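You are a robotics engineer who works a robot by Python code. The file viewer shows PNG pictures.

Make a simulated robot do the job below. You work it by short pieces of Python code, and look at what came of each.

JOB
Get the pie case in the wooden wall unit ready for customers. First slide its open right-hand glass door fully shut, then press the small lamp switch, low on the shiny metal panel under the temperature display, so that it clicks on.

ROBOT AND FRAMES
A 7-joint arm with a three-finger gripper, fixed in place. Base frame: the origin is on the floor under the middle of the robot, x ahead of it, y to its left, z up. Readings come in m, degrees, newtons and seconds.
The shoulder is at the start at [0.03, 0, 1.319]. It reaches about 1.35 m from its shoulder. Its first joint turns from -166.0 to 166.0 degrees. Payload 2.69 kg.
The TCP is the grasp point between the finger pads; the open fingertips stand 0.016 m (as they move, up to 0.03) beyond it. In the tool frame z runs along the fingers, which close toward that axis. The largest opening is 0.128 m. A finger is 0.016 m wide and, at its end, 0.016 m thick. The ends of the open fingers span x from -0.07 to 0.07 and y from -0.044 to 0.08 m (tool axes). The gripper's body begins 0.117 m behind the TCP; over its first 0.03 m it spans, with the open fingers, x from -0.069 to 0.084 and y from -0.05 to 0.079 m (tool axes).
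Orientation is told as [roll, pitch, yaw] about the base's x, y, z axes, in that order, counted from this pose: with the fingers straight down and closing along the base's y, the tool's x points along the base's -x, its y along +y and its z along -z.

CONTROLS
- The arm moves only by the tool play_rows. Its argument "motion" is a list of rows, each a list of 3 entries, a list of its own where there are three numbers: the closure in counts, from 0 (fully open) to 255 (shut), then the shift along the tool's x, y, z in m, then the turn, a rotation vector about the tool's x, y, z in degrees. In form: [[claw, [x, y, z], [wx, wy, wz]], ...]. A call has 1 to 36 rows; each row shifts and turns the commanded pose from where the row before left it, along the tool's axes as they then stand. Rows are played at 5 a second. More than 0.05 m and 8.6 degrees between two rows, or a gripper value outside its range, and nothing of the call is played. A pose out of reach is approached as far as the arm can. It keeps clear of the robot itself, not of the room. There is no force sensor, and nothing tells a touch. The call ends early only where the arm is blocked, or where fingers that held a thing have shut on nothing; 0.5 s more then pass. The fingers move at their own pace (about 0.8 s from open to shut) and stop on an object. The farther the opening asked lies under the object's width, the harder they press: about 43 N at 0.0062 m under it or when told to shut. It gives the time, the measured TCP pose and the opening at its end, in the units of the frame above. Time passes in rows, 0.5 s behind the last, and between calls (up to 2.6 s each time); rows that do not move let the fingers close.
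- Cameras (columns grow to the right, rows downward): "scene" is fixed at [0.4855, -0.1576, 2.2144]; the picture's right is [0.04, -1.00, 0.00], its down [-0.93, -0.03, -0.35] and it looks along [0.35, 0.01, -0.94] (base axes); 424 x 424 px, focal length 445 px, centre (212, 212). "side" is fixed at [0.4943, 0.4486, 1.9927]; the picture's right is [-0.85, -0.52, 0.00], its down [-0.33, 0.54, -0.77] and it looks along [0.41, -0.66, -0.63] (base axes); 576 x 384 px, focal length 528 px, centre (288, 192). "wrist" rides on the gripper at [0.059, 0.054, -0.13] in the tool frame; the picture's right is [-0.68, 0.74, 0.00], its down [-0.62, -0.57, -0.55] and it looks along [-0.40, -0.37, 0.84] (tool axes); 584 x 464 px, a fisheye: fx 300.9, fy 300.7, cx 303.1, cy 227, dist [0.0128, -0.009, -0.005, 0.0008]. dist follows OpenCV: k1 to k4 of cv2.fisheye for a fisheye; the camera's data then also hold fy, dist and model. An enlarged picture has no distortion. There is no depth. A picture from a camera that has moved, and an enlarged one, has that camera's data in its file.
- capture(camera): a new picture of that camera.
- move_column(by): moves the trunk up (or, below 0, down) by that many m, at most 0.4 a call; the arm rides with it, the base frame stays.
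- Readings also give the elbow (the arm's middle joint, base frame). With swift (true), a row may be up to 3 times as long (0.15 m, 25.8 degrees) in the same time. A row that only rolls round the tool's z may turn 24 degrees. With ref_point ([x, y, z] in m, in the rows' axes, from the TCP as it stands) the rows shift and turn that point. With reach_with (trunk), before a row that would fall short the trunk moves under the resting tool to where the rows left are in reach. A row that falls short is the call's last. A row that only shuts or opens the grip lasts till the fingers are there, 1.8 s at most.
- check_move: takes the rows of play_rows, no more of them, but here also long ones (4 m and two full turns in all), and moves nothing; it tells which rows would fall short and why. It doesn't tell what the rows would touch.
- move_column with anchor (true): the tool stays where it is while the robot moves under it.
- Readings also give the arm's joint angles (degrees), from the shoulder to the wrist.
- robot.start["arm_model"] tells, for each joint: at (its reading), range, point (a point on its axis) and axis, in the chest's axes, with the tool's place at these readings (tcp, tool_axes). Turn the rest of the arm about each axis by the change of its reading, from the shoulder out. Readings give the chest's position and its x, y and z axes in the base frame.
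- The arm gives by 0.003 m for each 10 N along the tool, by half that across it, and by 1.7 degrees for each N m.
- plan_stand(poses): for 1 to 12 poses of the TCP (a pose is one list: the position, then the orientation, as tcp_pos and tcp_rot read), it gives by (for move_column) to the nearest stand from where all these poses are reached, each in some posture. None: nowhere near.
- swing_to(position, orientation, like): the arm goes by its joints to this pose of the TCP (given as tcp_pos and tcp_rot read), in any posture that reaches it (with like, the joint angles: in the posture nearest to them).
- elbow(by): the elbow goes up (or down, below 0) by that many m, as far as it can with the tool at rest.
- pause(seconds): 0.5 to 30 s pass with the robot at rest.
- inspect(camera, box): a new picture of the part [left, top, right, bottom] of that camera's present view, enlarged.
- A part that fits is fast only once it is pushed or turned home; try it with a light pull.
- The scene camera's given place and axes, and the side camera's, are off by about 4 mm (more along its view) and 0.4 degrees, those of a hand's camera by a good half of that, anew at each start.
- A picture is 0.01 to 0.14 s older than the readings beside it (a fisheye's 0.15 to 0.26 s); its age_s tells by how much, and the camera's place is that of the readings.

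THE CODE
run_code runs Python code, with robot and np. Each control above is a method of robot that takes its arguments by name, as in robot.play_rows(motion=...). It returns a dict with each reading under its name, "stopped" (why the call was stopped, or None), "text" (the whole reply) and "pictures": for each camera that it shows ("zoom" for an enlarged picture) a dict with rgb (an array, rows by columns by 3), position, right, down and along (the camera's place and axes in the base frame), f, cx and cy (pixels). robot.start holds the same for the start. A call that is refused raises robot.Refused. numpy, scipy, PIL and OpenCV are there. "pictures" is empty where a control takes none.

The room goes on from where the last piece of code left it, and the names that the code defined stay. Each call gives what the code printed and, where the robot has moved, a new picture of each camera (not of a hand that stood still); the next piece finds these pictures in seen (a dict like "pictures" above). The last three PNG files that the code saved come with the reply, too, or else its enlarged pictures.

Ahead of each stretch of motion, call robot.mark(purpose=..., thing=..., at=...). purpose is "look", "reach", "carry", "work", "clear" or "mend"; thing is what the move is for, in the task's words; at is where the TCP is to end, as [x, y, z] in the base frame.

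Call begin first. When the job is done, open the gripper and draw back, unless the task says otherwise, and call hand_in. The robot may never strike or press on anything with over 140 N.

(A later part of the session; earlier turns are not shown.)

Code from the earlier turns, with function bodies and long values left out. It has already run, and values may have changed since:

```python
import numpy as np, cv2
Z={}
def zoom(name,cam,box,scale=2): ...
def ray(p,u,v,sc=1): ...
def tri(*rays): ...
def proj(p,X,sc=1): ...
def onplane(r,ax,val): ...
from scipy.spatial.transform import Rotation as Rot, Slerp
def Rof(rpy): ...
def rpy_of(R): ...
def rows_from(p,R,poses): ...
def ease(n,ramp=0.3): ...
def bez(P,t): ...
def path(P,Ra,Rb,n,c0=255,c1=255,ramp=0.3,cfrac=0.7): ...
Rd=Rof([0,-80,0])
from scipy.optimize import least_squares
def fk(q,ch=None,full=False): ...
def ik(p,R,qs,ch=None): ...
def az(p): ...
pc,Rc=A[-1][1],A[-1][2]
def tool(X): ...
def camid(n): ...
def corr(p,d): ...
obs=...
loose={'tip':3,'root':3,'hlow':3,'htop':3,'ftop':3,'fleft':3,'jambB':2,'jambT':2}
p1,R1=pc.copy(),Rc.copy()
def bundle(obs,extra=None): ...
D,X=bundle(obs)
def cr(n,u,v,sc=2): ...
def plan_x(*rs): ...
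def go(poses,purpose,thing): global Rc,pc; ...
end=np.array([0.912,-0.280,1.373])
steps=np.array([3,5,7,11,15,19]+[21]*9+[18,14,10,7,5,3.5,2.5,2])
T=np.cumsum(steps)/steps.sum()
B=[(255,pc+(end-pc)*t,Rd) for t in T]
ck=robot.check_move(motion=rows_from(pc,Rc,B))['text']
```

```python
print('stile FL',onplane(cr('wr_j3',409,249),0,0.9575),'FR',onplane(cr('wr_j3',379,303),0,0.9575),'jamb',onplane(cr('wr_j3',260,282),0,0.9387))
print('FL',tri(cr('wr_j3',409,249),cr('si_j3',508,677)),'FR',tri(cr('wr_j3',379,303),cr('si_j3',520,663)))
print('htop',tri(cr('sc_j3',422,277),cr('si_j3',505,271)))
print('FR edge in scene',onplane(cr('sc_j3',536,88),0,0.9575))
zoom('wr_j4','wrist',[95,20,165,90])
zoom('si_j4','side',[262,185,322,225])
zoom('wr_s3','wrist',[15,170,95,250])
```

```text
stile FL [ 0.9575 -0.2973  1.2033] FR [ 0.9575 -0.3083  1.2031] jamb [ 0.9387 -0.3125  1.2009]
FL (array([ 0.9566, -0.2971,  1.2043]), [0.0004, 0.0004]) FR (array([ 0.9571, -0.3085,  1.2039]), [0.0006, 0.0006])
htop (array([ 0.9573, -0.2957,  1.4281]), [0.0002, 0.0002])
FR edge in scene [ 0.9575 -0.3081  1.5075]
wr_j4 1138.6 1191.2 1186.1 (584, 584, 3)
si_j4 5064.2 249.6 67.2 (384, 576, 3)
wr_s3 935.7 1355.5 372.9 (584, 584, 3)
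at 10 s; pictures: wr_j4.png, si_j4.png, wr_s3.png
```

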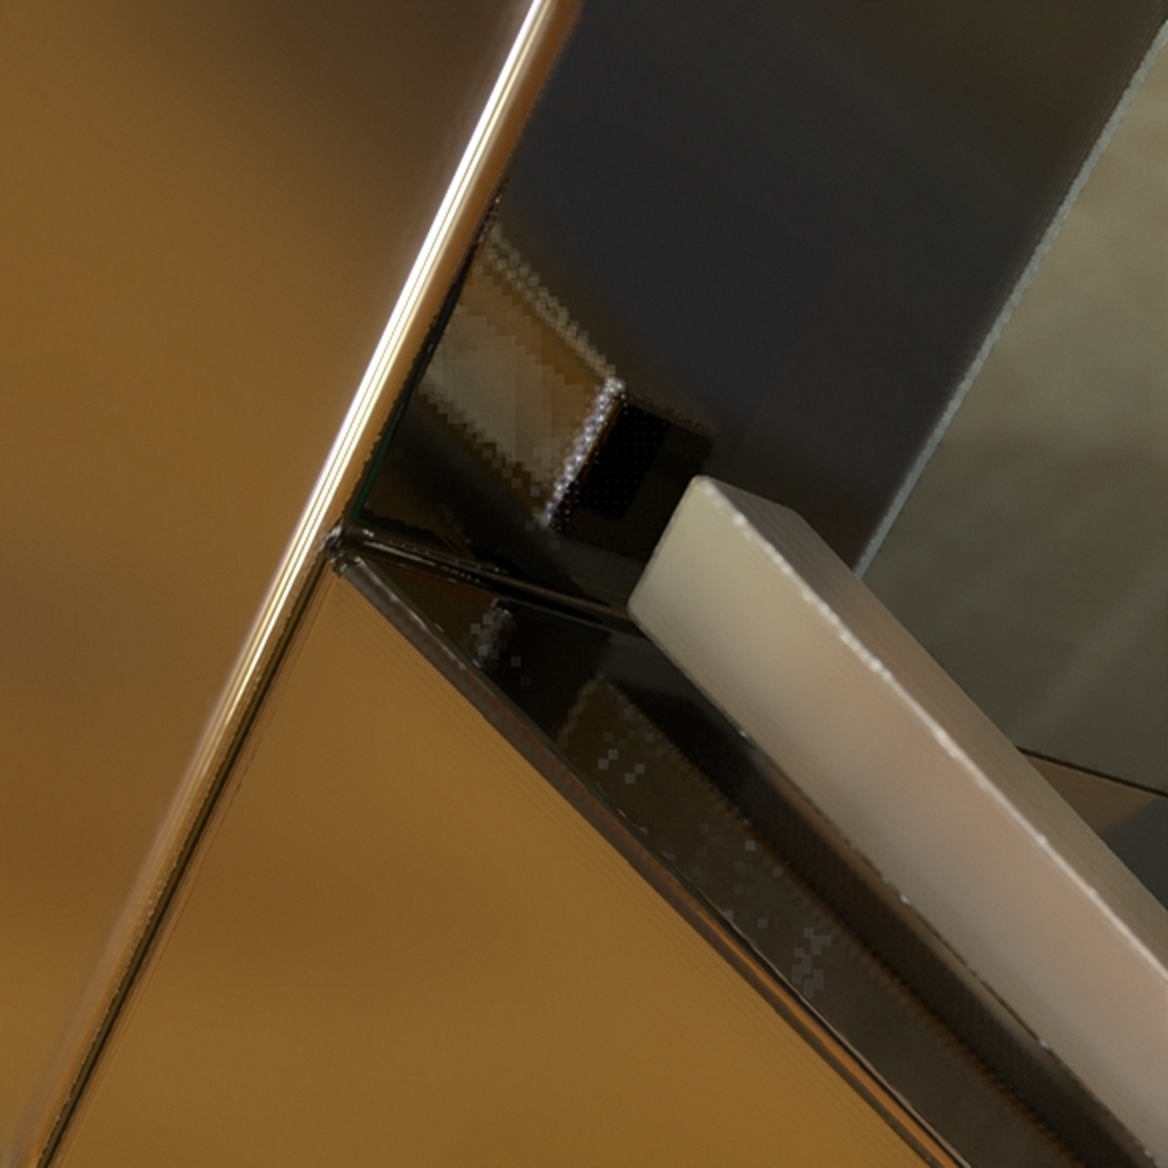

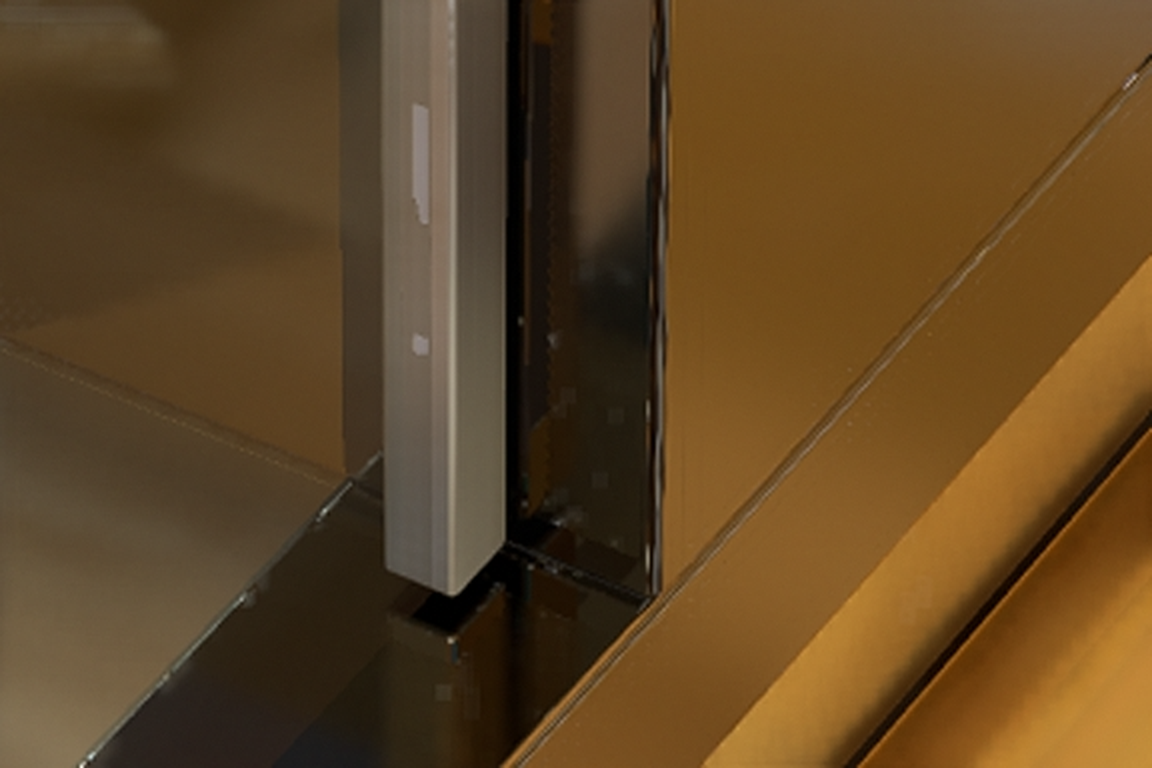

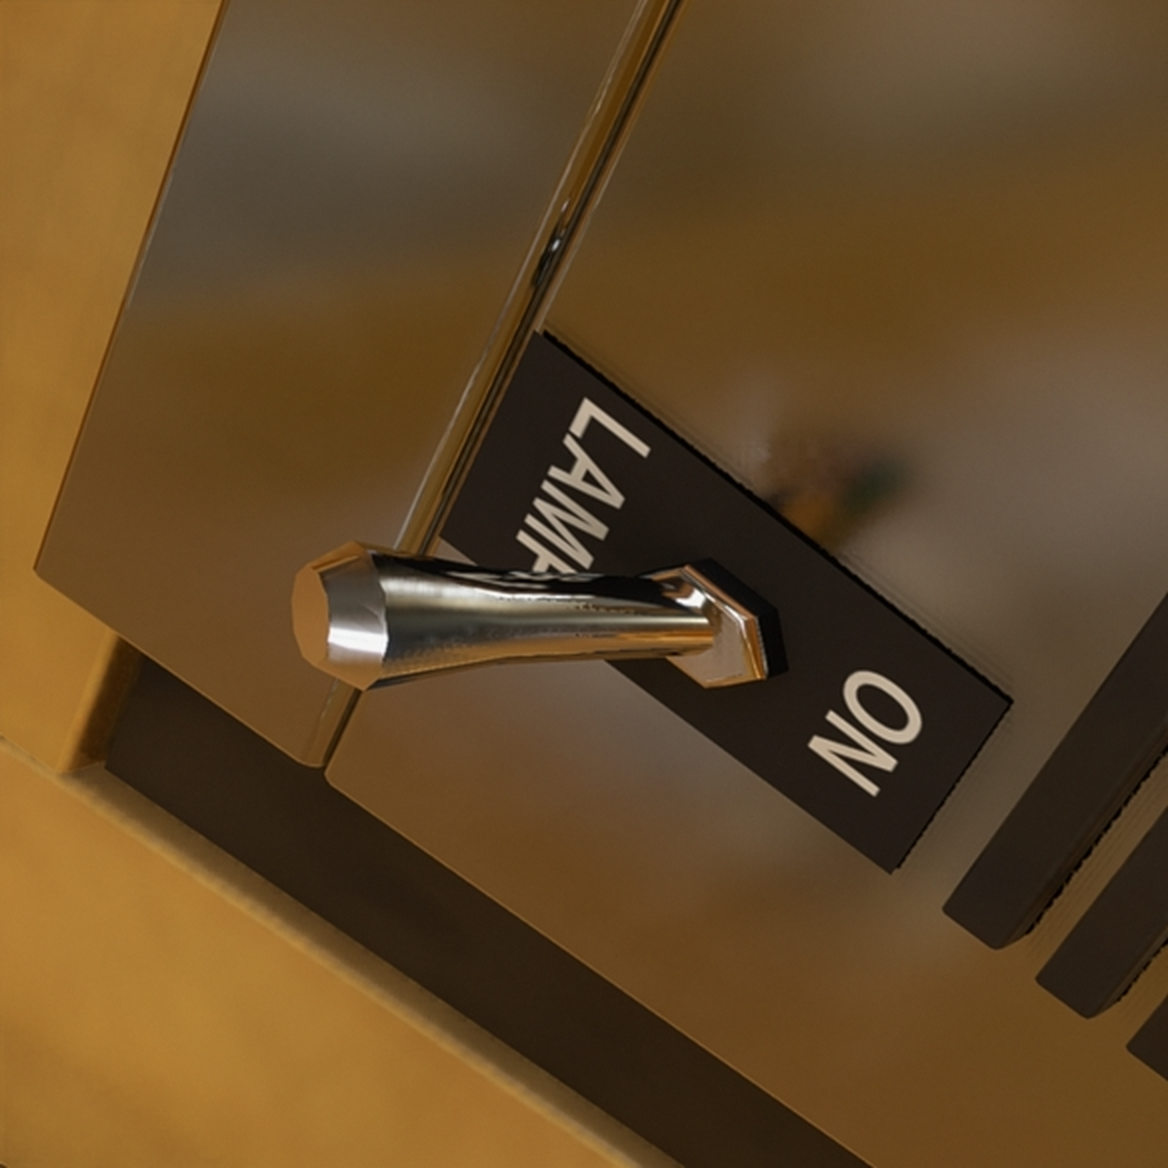

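```python
r=go([(255,pc+np.array([0,-d,0]),Rd) for d in (0.002,0.0037,0.005)],'work','right-hand glass door')
zoom('wr_j5','wrist',[95,20,165,90])
zoom('si_j5','side',[262,185,322,225])
zoom('sc_j5','scene',[235,100,335,200])
```

```text
t: 10.8
tcp_pos: [0.9101, -0.2789, 1.3729]
tcp_rot: [-0.7, -80.0, 1.1]
opening: 0.0024
joint angles: [25.0, 11.1, 33.7, 90.8, -39.5, -41.7, 26.9]
elbow: [0.2837, -0.1159, 1.7524]
joints allow a turn about the tool's z of: [140.0, -220.0]
trunk travel left (down, up): [-0.266, 0.084]
chest position: [0.0001, 0.002, 1.319]
chest axes: [[1.0, -0.0002, 0.0], [0.0002, 1.0, -0.0011], [0.0, 0.0011, 1.0]] None
commanded [ 0.912 -0.285  1.373] [  0. -80.   0.]
wr_j5 1138.6 1191.2 1186.1 (584, 584, 3)
si_j5 5064.2 249.6 67.2 (384, 576, 3)
sc_j5 1886.3 -97.5 474.9 (424, 424, 3)
at 11 s; pictures: scene, wrist, side, wr_j5.png, si_j5.png, sc_j5.png
```

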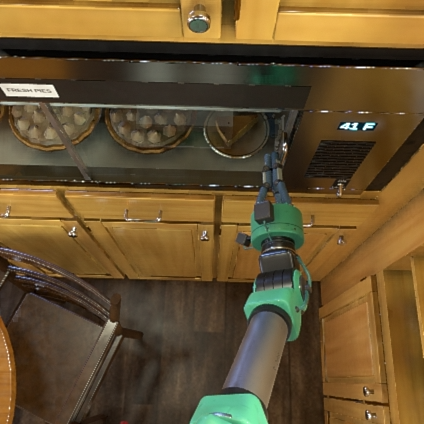

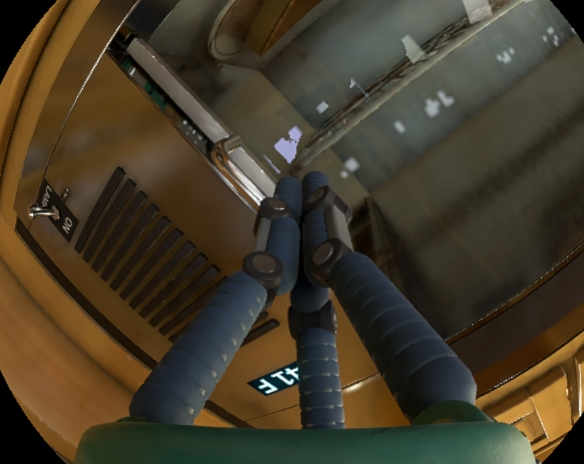

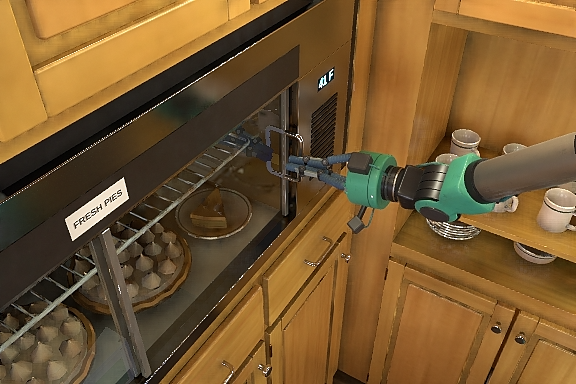

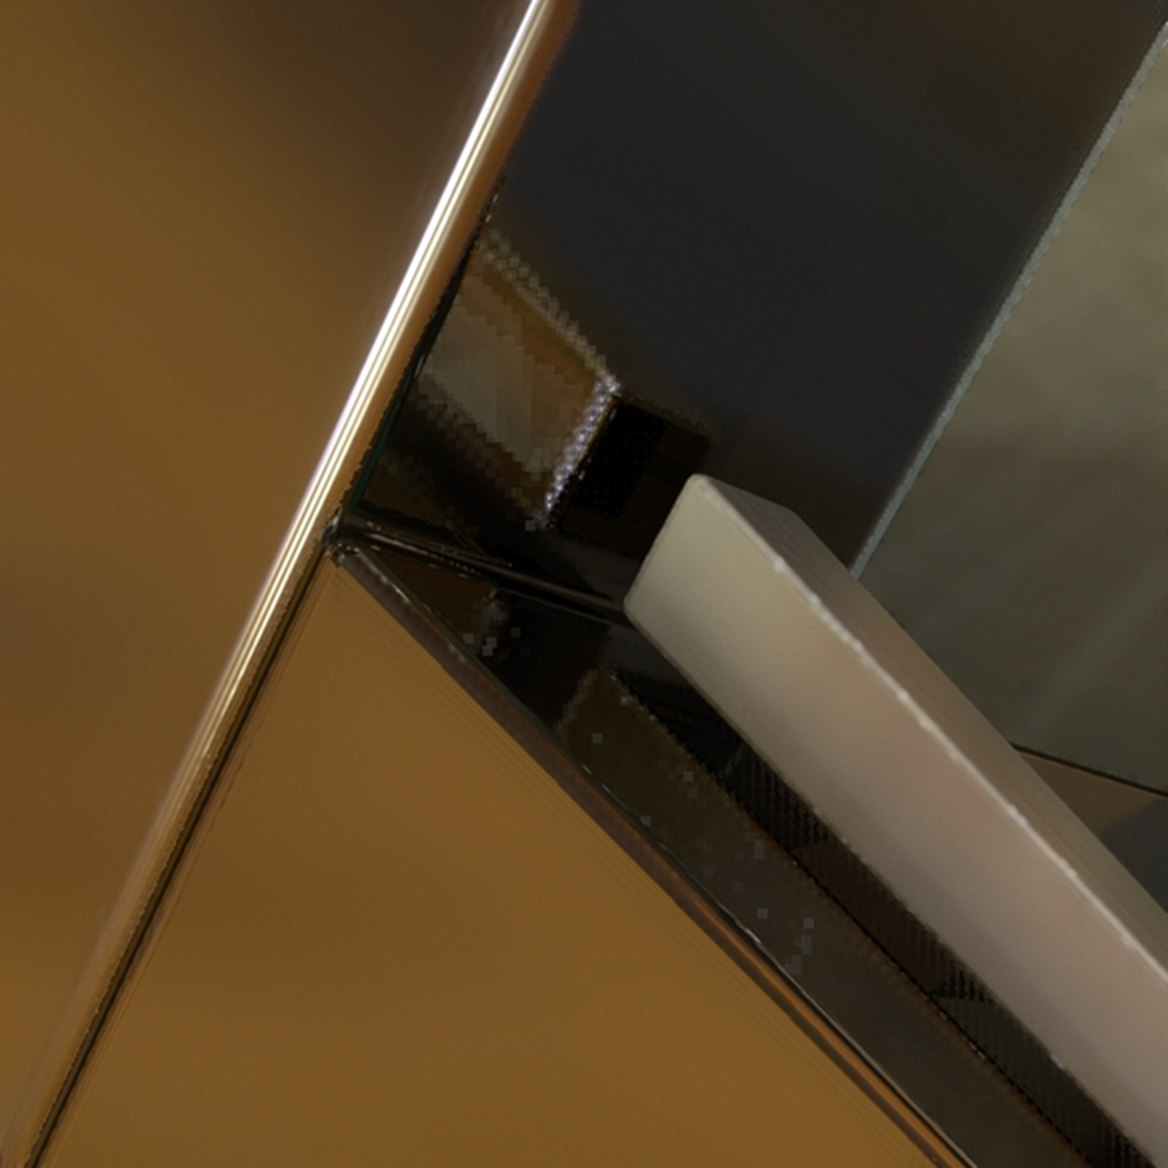

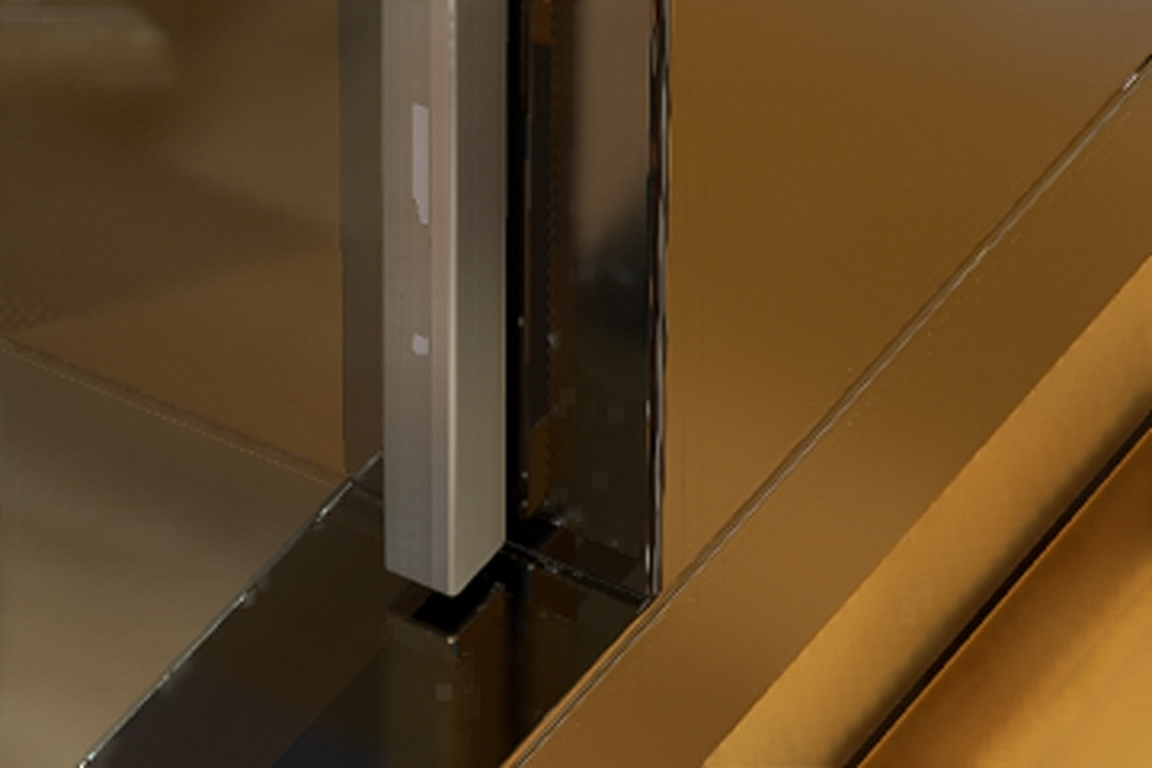

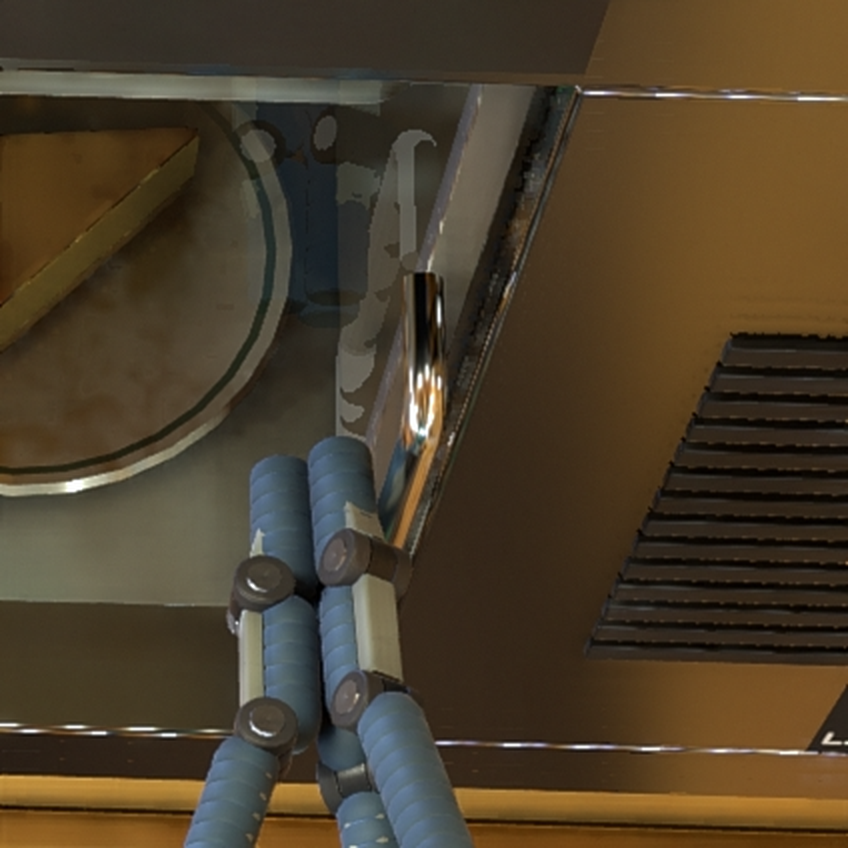

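```python
obs['plTL'].append(('wr_s3',1007,704)); obs['plTR'].append(('wr_s3',891,875)); obs['plBL'].append(('wr_s3',535,332))
obs['tip'].append(('wr_s3',310,618)); obs['root'].append(('wr_s3',690,618)); obs['jambB'].append(('wr_j4',335,550))
D,X=bundle(obs)
print('wide ring',tri(cr('sc_s2',416,545),cr('si_s2',718,556),cr('wr_s',495,462),cr('wr_s3',358,616)))
print('drawer top corner',tri(cr('si_s2',995,578),cr('wr_s',72,462)))
Rs=Rof([0,-88,-13])@Rot.from_euler('z',30,degrees=True).as_matrix()
# groove between the two upper fingers, 0.015 beyond the TCP, lies under the toggle's end
under=np.array([0.9135,-0.460,1.194])-Rs@[0,0,0.015]
print('under',under,'tips',[under+Rs@[0.0092*np.cos(a),0.0092*np.sin(a),0.028] for a in np.radians([90,210,330])])
from scipy.interpolate import CubicSpline
ctrl=[pc,[0.900,-0.262,1.373],[0.83,-0.255,1.375],[0.80,-0.33,1.30],[0.80,-0.43,1.20],[0.85,-0.447,1.194],under]
tt=np.linspace(0,1,400); PP=np.array([bez(ctrl,t) for t in tt]); L=np.r_[0,np.cumsum(np.linalg.norm(np.diff(PP,axis=0),axis=1))]
sl=Slerp([0,1],Rot.from_matrix([Rc,Rs])); C=[]
for e in ease(18,0.35):
    t=np.interp(e*L[-1],L,tt); w=np.clip((e-0.08)/0.84,0,1); w=w*w*(3-2*w)
    C.append((255,bez(ctrl,t),sl(w).as_matrix()))
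for c,p,R in C: print(p,'tip',p+R@[0,0,0.028])
rw=rows_from(pc,Rc,C); print(max(np.linalg.norm(r[1]) for r in rw),max(np.linalg.norm(r[2]) for r in rw))
print(robot.check_move(motion=rows_from(pc,Rc,C+[(255,under+[0,0,0.035],Rs)]))['text'])
```

```text
cost 11.934621921874657 max 1.9510917532554937
[[ 0.0018  0.002   0.0024  0.001   0.0064  0.0047]
 [ 0.0005 -0.001   0.0002  0.0003  0.0012 -0.0018]
 [ 0.0003  0.0018 -0.0024 -0.0016 -0.0054  0.0027]]
stileFL [0.9569 0.0044 1.2052] [0.0013 0.0011 0.0015]
stileFR [ 0.9569 -0.007   1.2055] [0.0013 0.0011 0.0015]
plTL [ 0.938  -0.4437  1.2584] [0.001  0.0016 0.0014]
plTR [ 0.9372 -0.4786  1.2591] [0.001  0.0017 0.0014]
plBL [ 0.9373 -0.4431  1.2034] [0.0011 0.0017 0.0016]
tip [ 0.9115 -0.461   1.2178] [0.0015 0.0022 0.0022]
root [ 0.9345 -0.4608  1.2304] [0.0015 0.0022 0.0021]
signBR [0.9359 0.1156 1.56  ] [0.0009 0.001  0.0011]
signTR [0.9359 0.1156 1.5942] [0.0009 0.001  0.0011]
signBL [0.9359 0.2061 1.5602] [0.001  0.0011 0.0011]
signTL [0.9359 0.206  1.5942] [0.001  0.0011 0.0013]
jambB [ 0.9392 -0.3117  1.2015] [0.0013 0.0015 0.0018]
jambT [ 0.9386 -0.3116  1.5363] [0.0014 0.0016 0.0016]
hlow [0.9578 0.0046 1.3163] [0.0016 0.0014 0.0019]
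htop [0.9588 0.0045 1.4255] [0.0017 0.0013 0.0018]
ftop [0.879  0.0476 1.3881] [0.0015 0.0011 0.0013]
fleft [0.8763 0.0618 1.3809] [0.0015 0.0011 0.0013]
wide ring (array([ 0.914 , -0.4612,  1.2181]), [0.0002, 0.0004, 0.0003, 0.0004])
drawer top corner (array([ 0.933 , -0.5956,  1.1174]), [0.0, 0.0])
under [ 0.8989 -0.4566  1.1945] tips [array([ 0.9281, -0.4552,  1.1981]), array([ 0.9245, -0.4707,  1.1981]), array([ 0.9258, -0.4629,  1.1844])]
[ 0.9108 -0.283   1.373 ] tip [ 0.9383 -0.283   1.3681]
[ 0.9056 -0.2783  1.3728] tip [ 0.9332 -0.2783  1.368 ]
[ 0.8949 -0.274   1.3713] tip [ 0.9224 -0.274   1.3665]
[ 0.8794 -0.274   1.3661] tip [ 0.907  -0.274   1.3613]
[ 0.8624 -0.2807  1.3557] tip [ 0.89   -0.2809  1.351 ]
[ 0.8469 -0.2939  1.34  ] tip [ 0.8745 -0.2945  1.3357]
[ 0.8346 -0.3123  1.3204] tip [ 0.8623 -0.3134  1.3166]
[ 0.8267 -0.3322  1.3   ] tip [ 0.8545 -0.3342  1.2969]
[ 0.8226 -0.353   1.2794] tip [ 0.8504 -0.3559  1.2769]
[ 0.8221 -0.3743  1.2589] tip [ 0.8498 -0.3782  1.257 ]
[ 0.8256 -0.3958  1.2389] tip [ 0.8532 -0.4006  1.2374]
[ 0.8343 -0.4169  1.2202] tip [ 0.8617 -0.4225  1.219 ]
[ 0.8477 -0.4339  1.2063] tip [ 0.875  -0.44    1.2052]
[ 0.8636 -0.4453  1.1984] tip [ 0.8909 -0.4516  1.1974]
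[ 0.8784 -0.4515  1.1953] tip [ 0.9057 -0.4578  1.1944]
[ 0.8897 -0.4547  1.1946] tip [ 0.917  -0.461   1.1936]
[ 0.8966 -0.4562  1.1945] tip [ 0.9239 -0.4625  1.1935]
[ 0.8989 -0.4566  1.1945] tip [ 0.9262 -0.4629  1.1935]
0.02956888744947973 5.227440587897676
every row is in reach
at 11 s; pictures: scene, wrist, side
```

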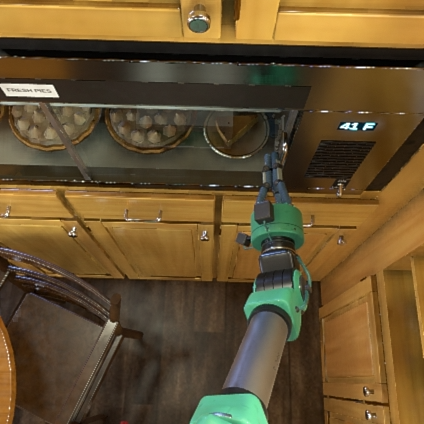

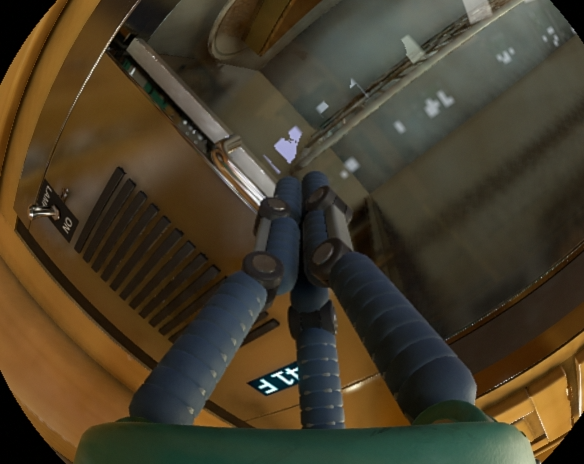

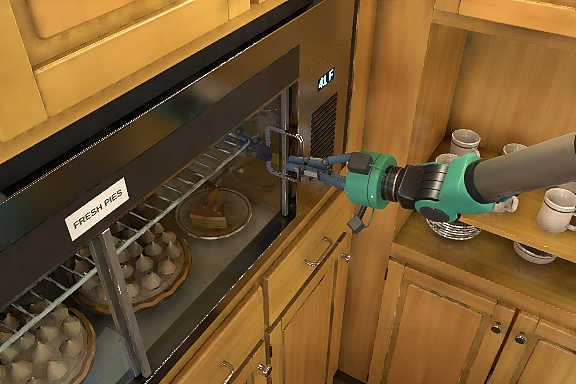

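```python
under=np.array([0.9138,-0.461,1.192])-Rs@[0,0,0.015]
ctrl=[pc,[0.906,-0.258,1.373],[0.83,-0.255,1.375],[0.80,-0.33,1.30],[0.80,-0.43,1.198],[0.85,-0.448,1.192],under]
PP=np.array([bez(ctrl,t) for t in tt]); L=np.r_[0,np.cumsum(np.linalg.norm(np.diff(PP,axis=0),axis=1))]
C=[]
for e in ease(18,0.35):
    t=np.interp(e*L[-1],L,tt); w=np.clip((e-0.08)/0.84,0,1); w=w*w*(3-2*w)
    C.append((255,bez(ctrl,t),sl(w).as_matrix()))
r=go(C,'reach','lamp switch')
zoom('sc_s6','scene',[305,160,375,230])
zoom('si_s6','side',[270,150,380,225])
zoom('wr_s6','wrist',[240,120,400,280])
```

```text
t: 14.9
tcp_pos: [0.8982, -0.4579, 1.1914]
tcp_rot: [86.0, -60.2, -99.5]
opening: 0.0024
joint angles: [33.6, 30.1, 39.2, 79.4, -24.2, -58.9, 42.1]
elbow: [0.3767, -0.2301, 1.613]
joints allow a turn about the tool's z of: [130.0, -220.0]
trunk travel left (down, up): [-0.266, 0.084]
chest position: [0.0001, 0.0004, 1.3191]
chest axes: [[1.0, -0.0002, 0.0], [0.0002, 1.0, 0.0001], [0.0, -0.0001, 1.0]] None
commanded [ 0.8992 -0.4576  1.1925] [ 86.0049 -59.9396 -99.5408]
sc_s6 2694.7 -563.3 315.0 (424, 424, 3)
si_s6 2700.9 98.6 215.0 (384, 576, 3)
wr_s6 1024.4 227.3 394.6 (584, 584, 3)
at 15 s; pictures: scene, wrist, side, sc_s6.png, si_s6.png, wr_s6.png
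```

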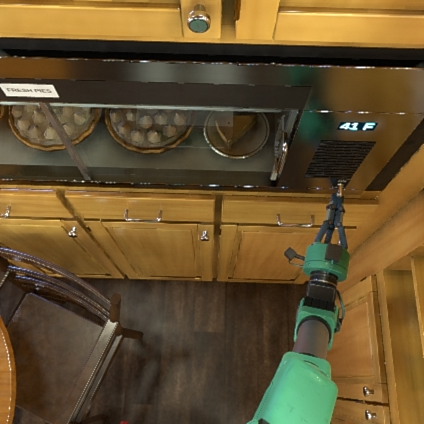

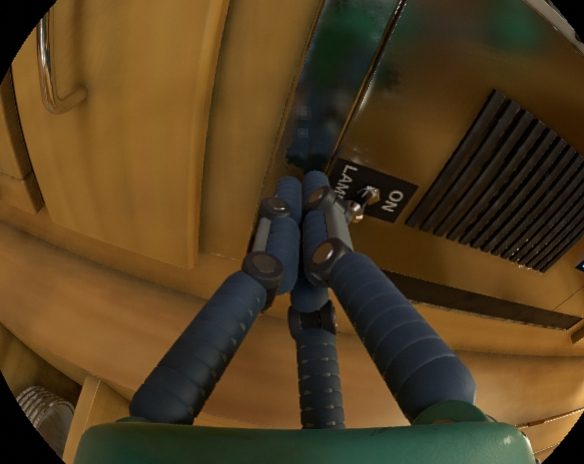

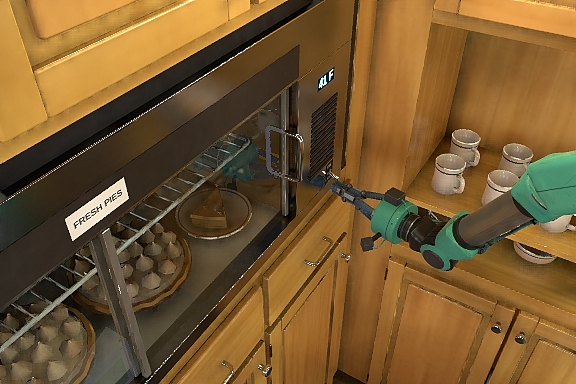

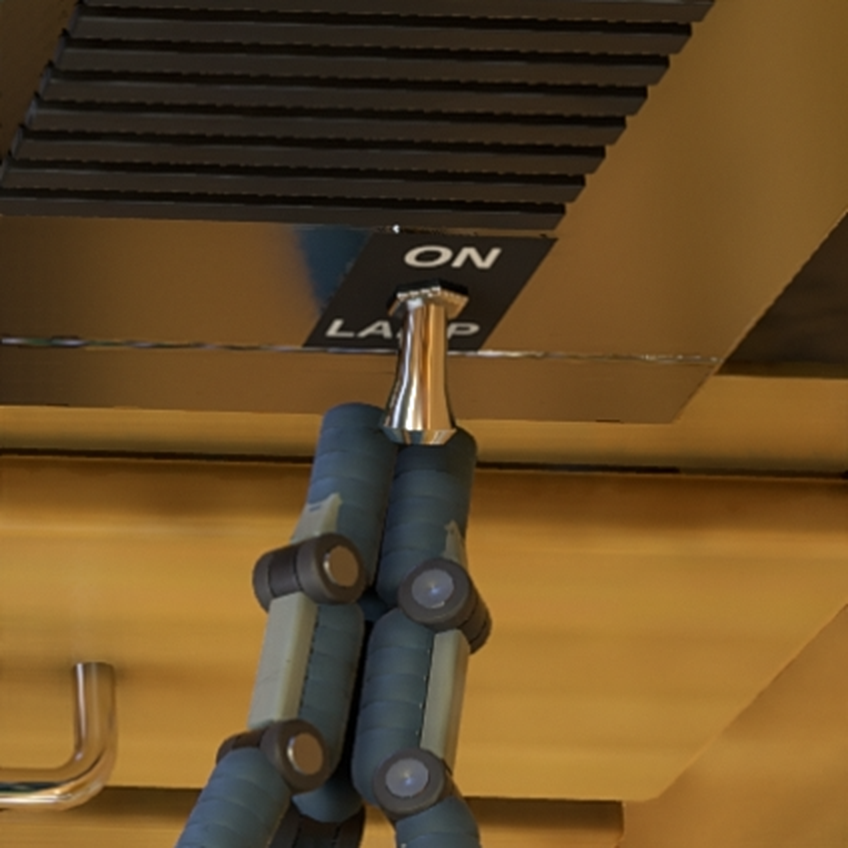

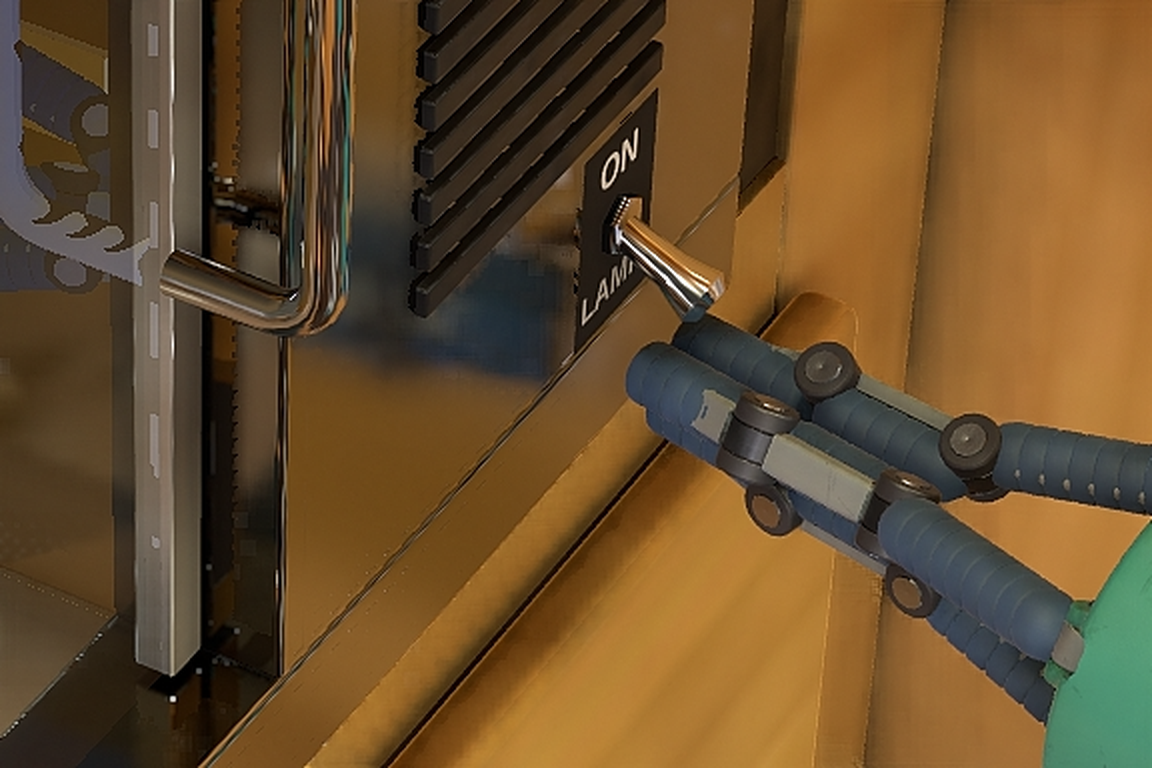

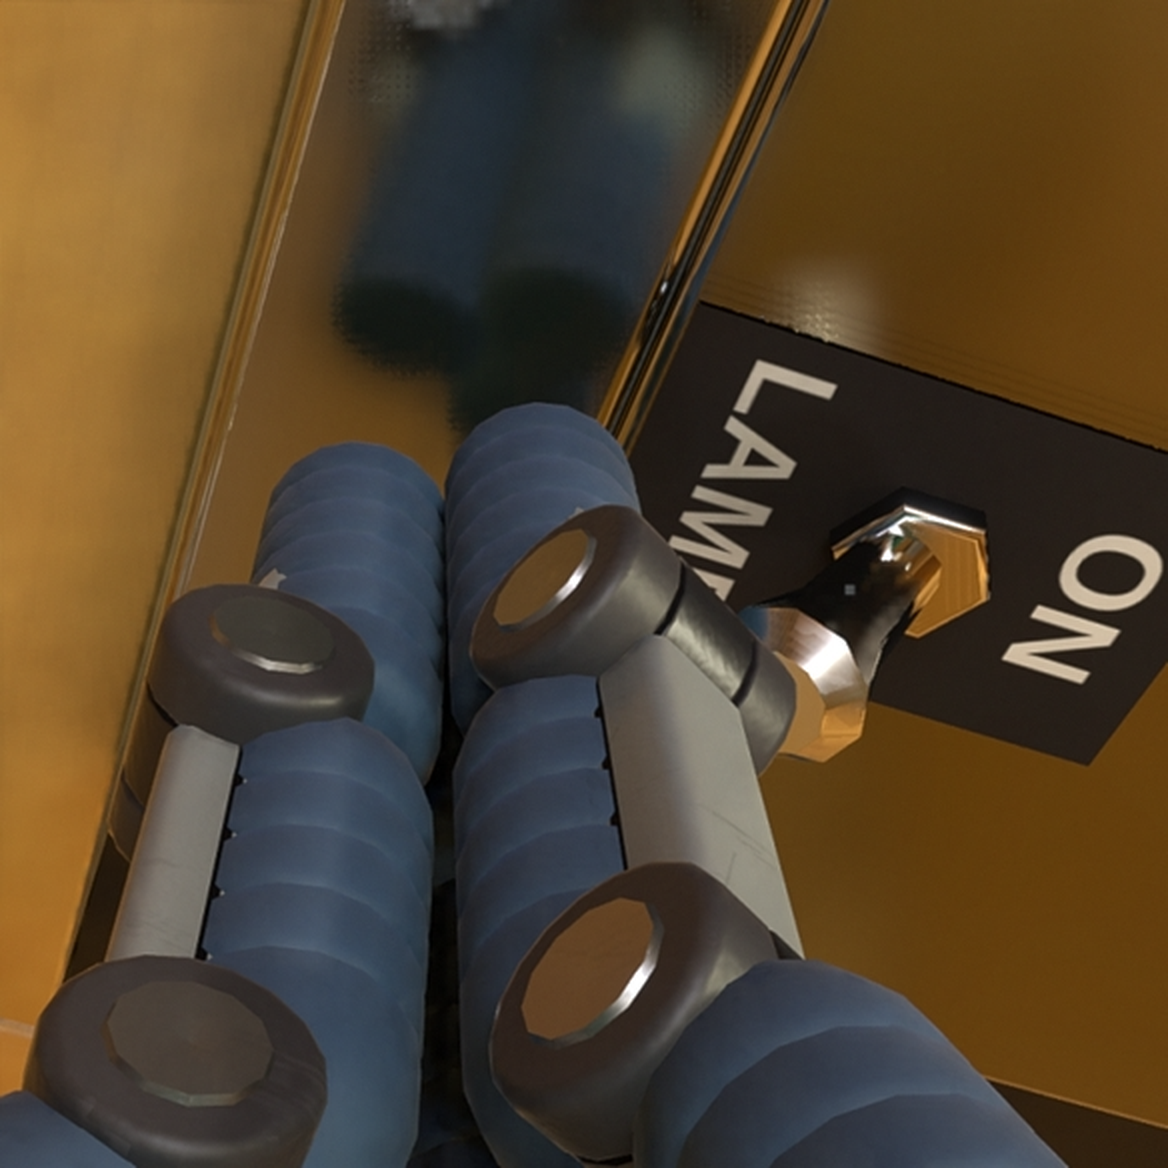

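```python
a=tri(cr('sc_s6',358,412),cr('si_s6',640,368)); b=tri(cr('sc_s6',440,432),cr('si_s6',686,334)); print(a,b)
mid=(a[0]+b[0])/2; print('mid',mid)
print('plate from wrist',onplane(cr('wr_s6',700,303),0,0.9375),onplane(cr('wr_s6',1088,766),0,0.9375))
if abs(mid[1]+0.463)<0.003 and 0.921<mid[0]<0.929:
    r=go(path([pc,pc+[0,0.0005,0.029]],Rc,Rc,7,ramp=0.35),'work','lamp switch')
    zoom('sc_s7','scene',[305,160,375,230])
    zoom('si_s7','side',[270,150,380,225])
    zoom('wr_s7','wrist',[240,120,400,280])
```

```text
(array([ 0.9262, -0.4556,  1.1957]), [0.0002, 0.0002]) (array([ 0.9222, -0.4719,  1.1964]), [0.0001, 0.0001])
mid [ 0.9242 -0.4638  1.196 ]
plate from wrist [ 0.9375 -0.4431  1.2034] [ 0.9375 -0.4795  1.2594]
t: 16.4
tcp_pos: [0.8978, -0.4585, 1.2191]
tcp_rot: [85.5, -60.2, -99.1]
opening: 0.0024
joint angles: [33.6, 27.8, 38.5, 80.6, -24.7, -57.1, 43.0]
elbow: [0.3616, -0.2191, 1.6327]
joints allow a turn about the tool's z of: [130.0, -220.0]
trunk travel left (down, up): [-0.266, 0.084]
chest position: [0.0005, 0.0002, 1.319]
chest axes: [[1.0, -0.0002, -0.0003], [0.0002, 1.0, 0.0003], [0.0003, -0.0003, 1.0]] None
commanded [ 0.8992 -0.4571  1.2215] [ 86.0049 -59.9396 -99.5408]
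sc_s7 2694.7 -563.3 315.0 (424, 424, 3)
si_s7 2700.9 98.6 215.0 (384, 576, 3)
wr_s7 1024.4 227.3 394.6 (584, 584, 3)
at 16 s; pictures: scene, wrist, side, sc_s7.png, si_s7.png, wr_s7.png
```

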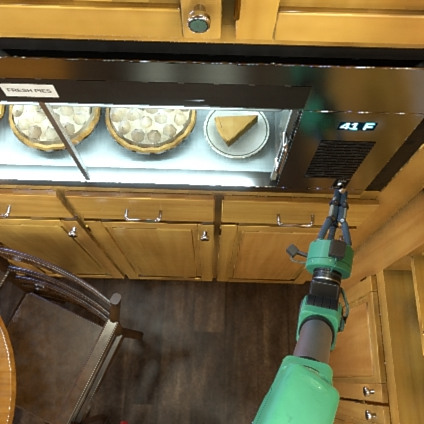

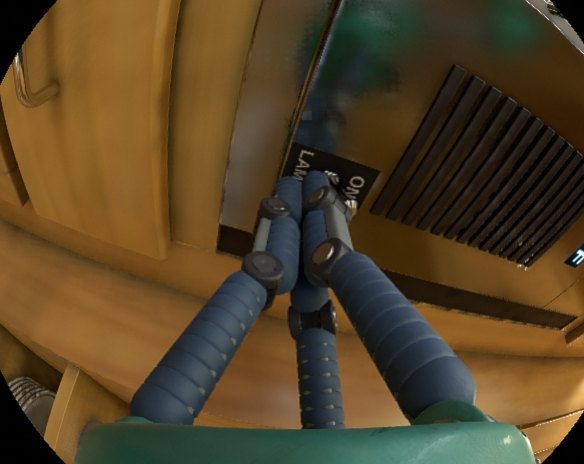

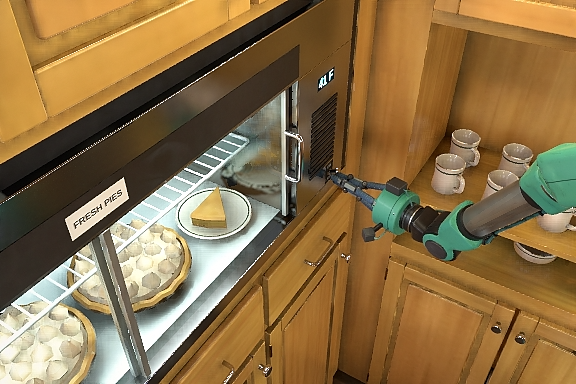

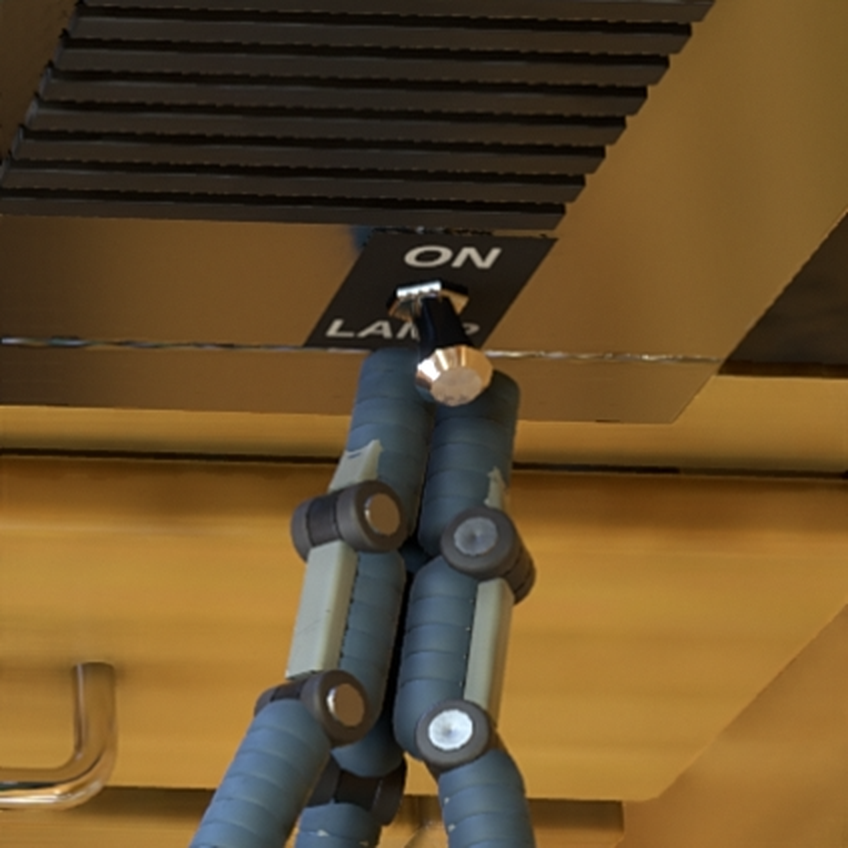

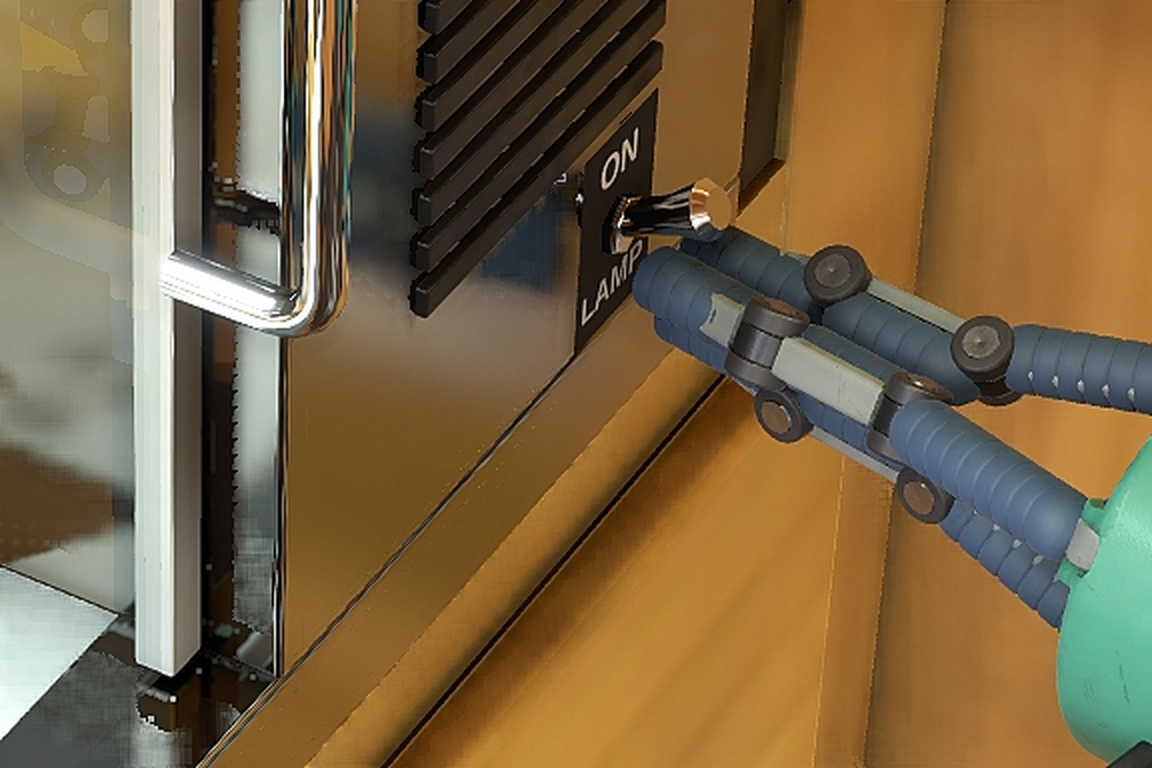

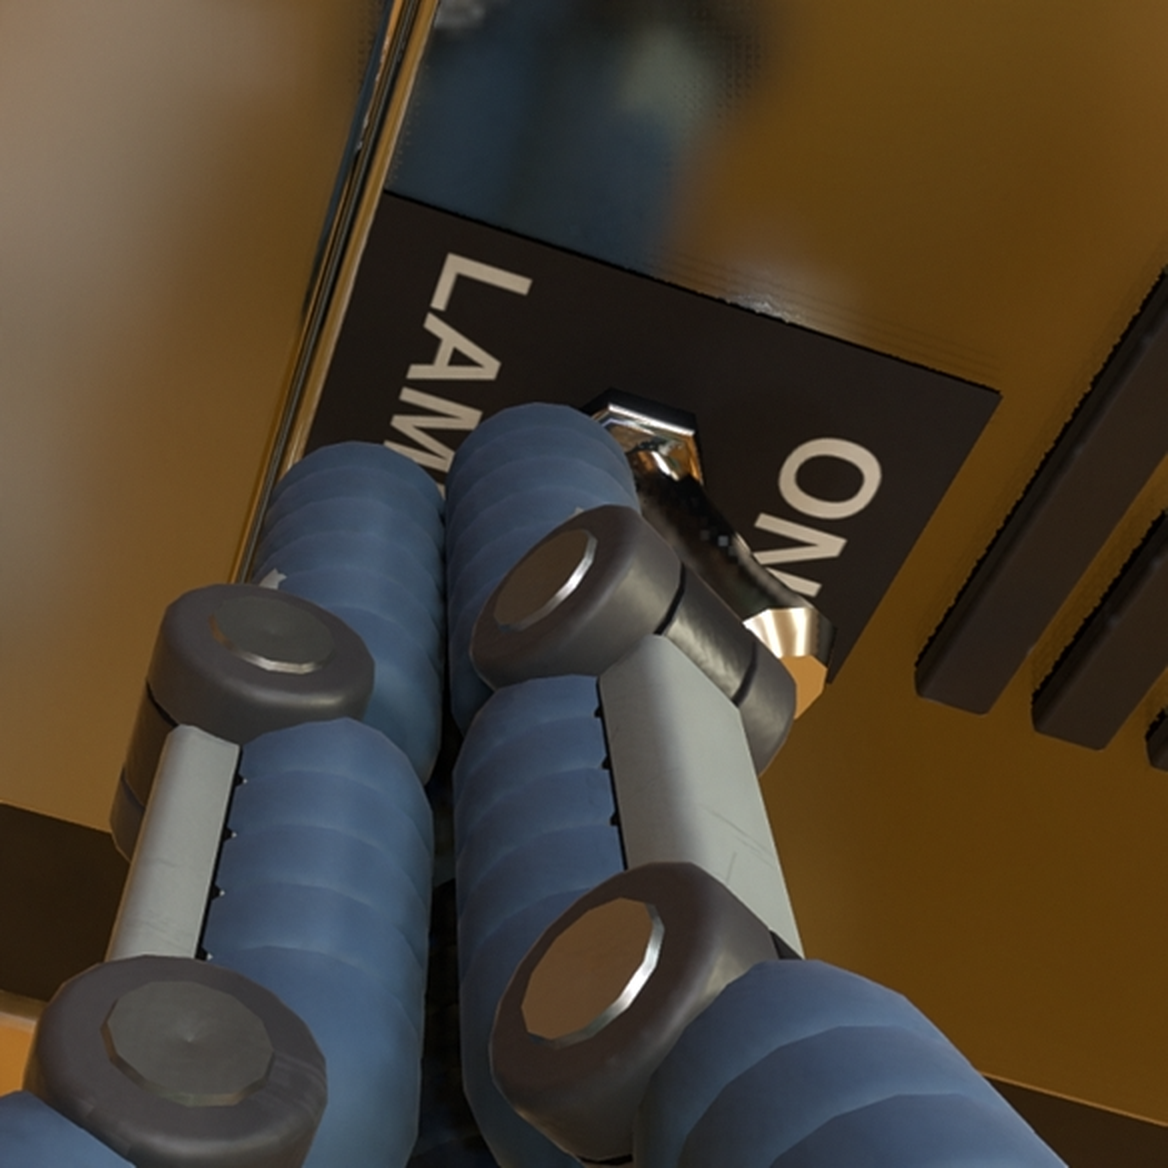

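```python
E=path([pc,pc-0.09*Rc[:,2]+[0,0,-0.008],[0.74,-0.38,1.24]],Rc,Rc,11,ramp=0.35)
cl=[255,255,255,255,255,200,130,60,0,0,0]
E=[(c,p,R) for c,(_,p,R) in zip(cl,E)]
ck=robot.check_move(motion=rows_from(pc,Rc,E))['text']; print(ck,[p[0].round(3) for _,p,_ in E])
if 'every row' in ck:
    r=go(E,'clear','lamp switch')
    zoom('si_s8','side',[270,150,380,225])
    zoom('si_j8','side',[262,185,322,225])
    zoom('sc_j8','scene',[255,100,365,210])
```

```text
every row is in reach [np.float64(0.896), np.float64(0.887), np.float64(0.871), np.float64(0.85), np.float64(0.827), np.float64(0.805), np.float64(0.783), np.float64(0.764), np.float64(0.75), np.float64(0.743), np.float64(0.74)]
t: 18.9
tcp_pos: [0.7388, -0.3814, 1.2402]
tcp_rot: [85.6, -60.1, -99.5]
opening: 0.1278
joint angles: [36.0, 10.4, 46.2, 101.1, -24.6, -67.3, 39.0]
elbow: [0.277, -0.1789, 1.7033]
joints allow a turn about the tool's z of: [130.0, -210.0]
trunk travel left (down, up): [-0.266, 0.084]
chest position: [0.0001, 0.0005, 1.3191]
chest axes: [[1.0, -0.0002, 0.0], [0.0002, 1.0, 0.0], [0.0, 0.0, 1.0]] None
commanded [ 0.74 -0.38  1.24] [ 86.0049 -59.9396 -99.5408]
si_s8 2700.9 98.6 215.0 (384, 576, 3)
si_j8 5064.2 249.6 67.2 (384, 576, 3)
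sc_j8 1714.8 -165.7 431.7 (424, 424, 3)
at 19 s; pictures: scene, wrist, side, si_s8.png, si_j8.png, sc_j8.png
```

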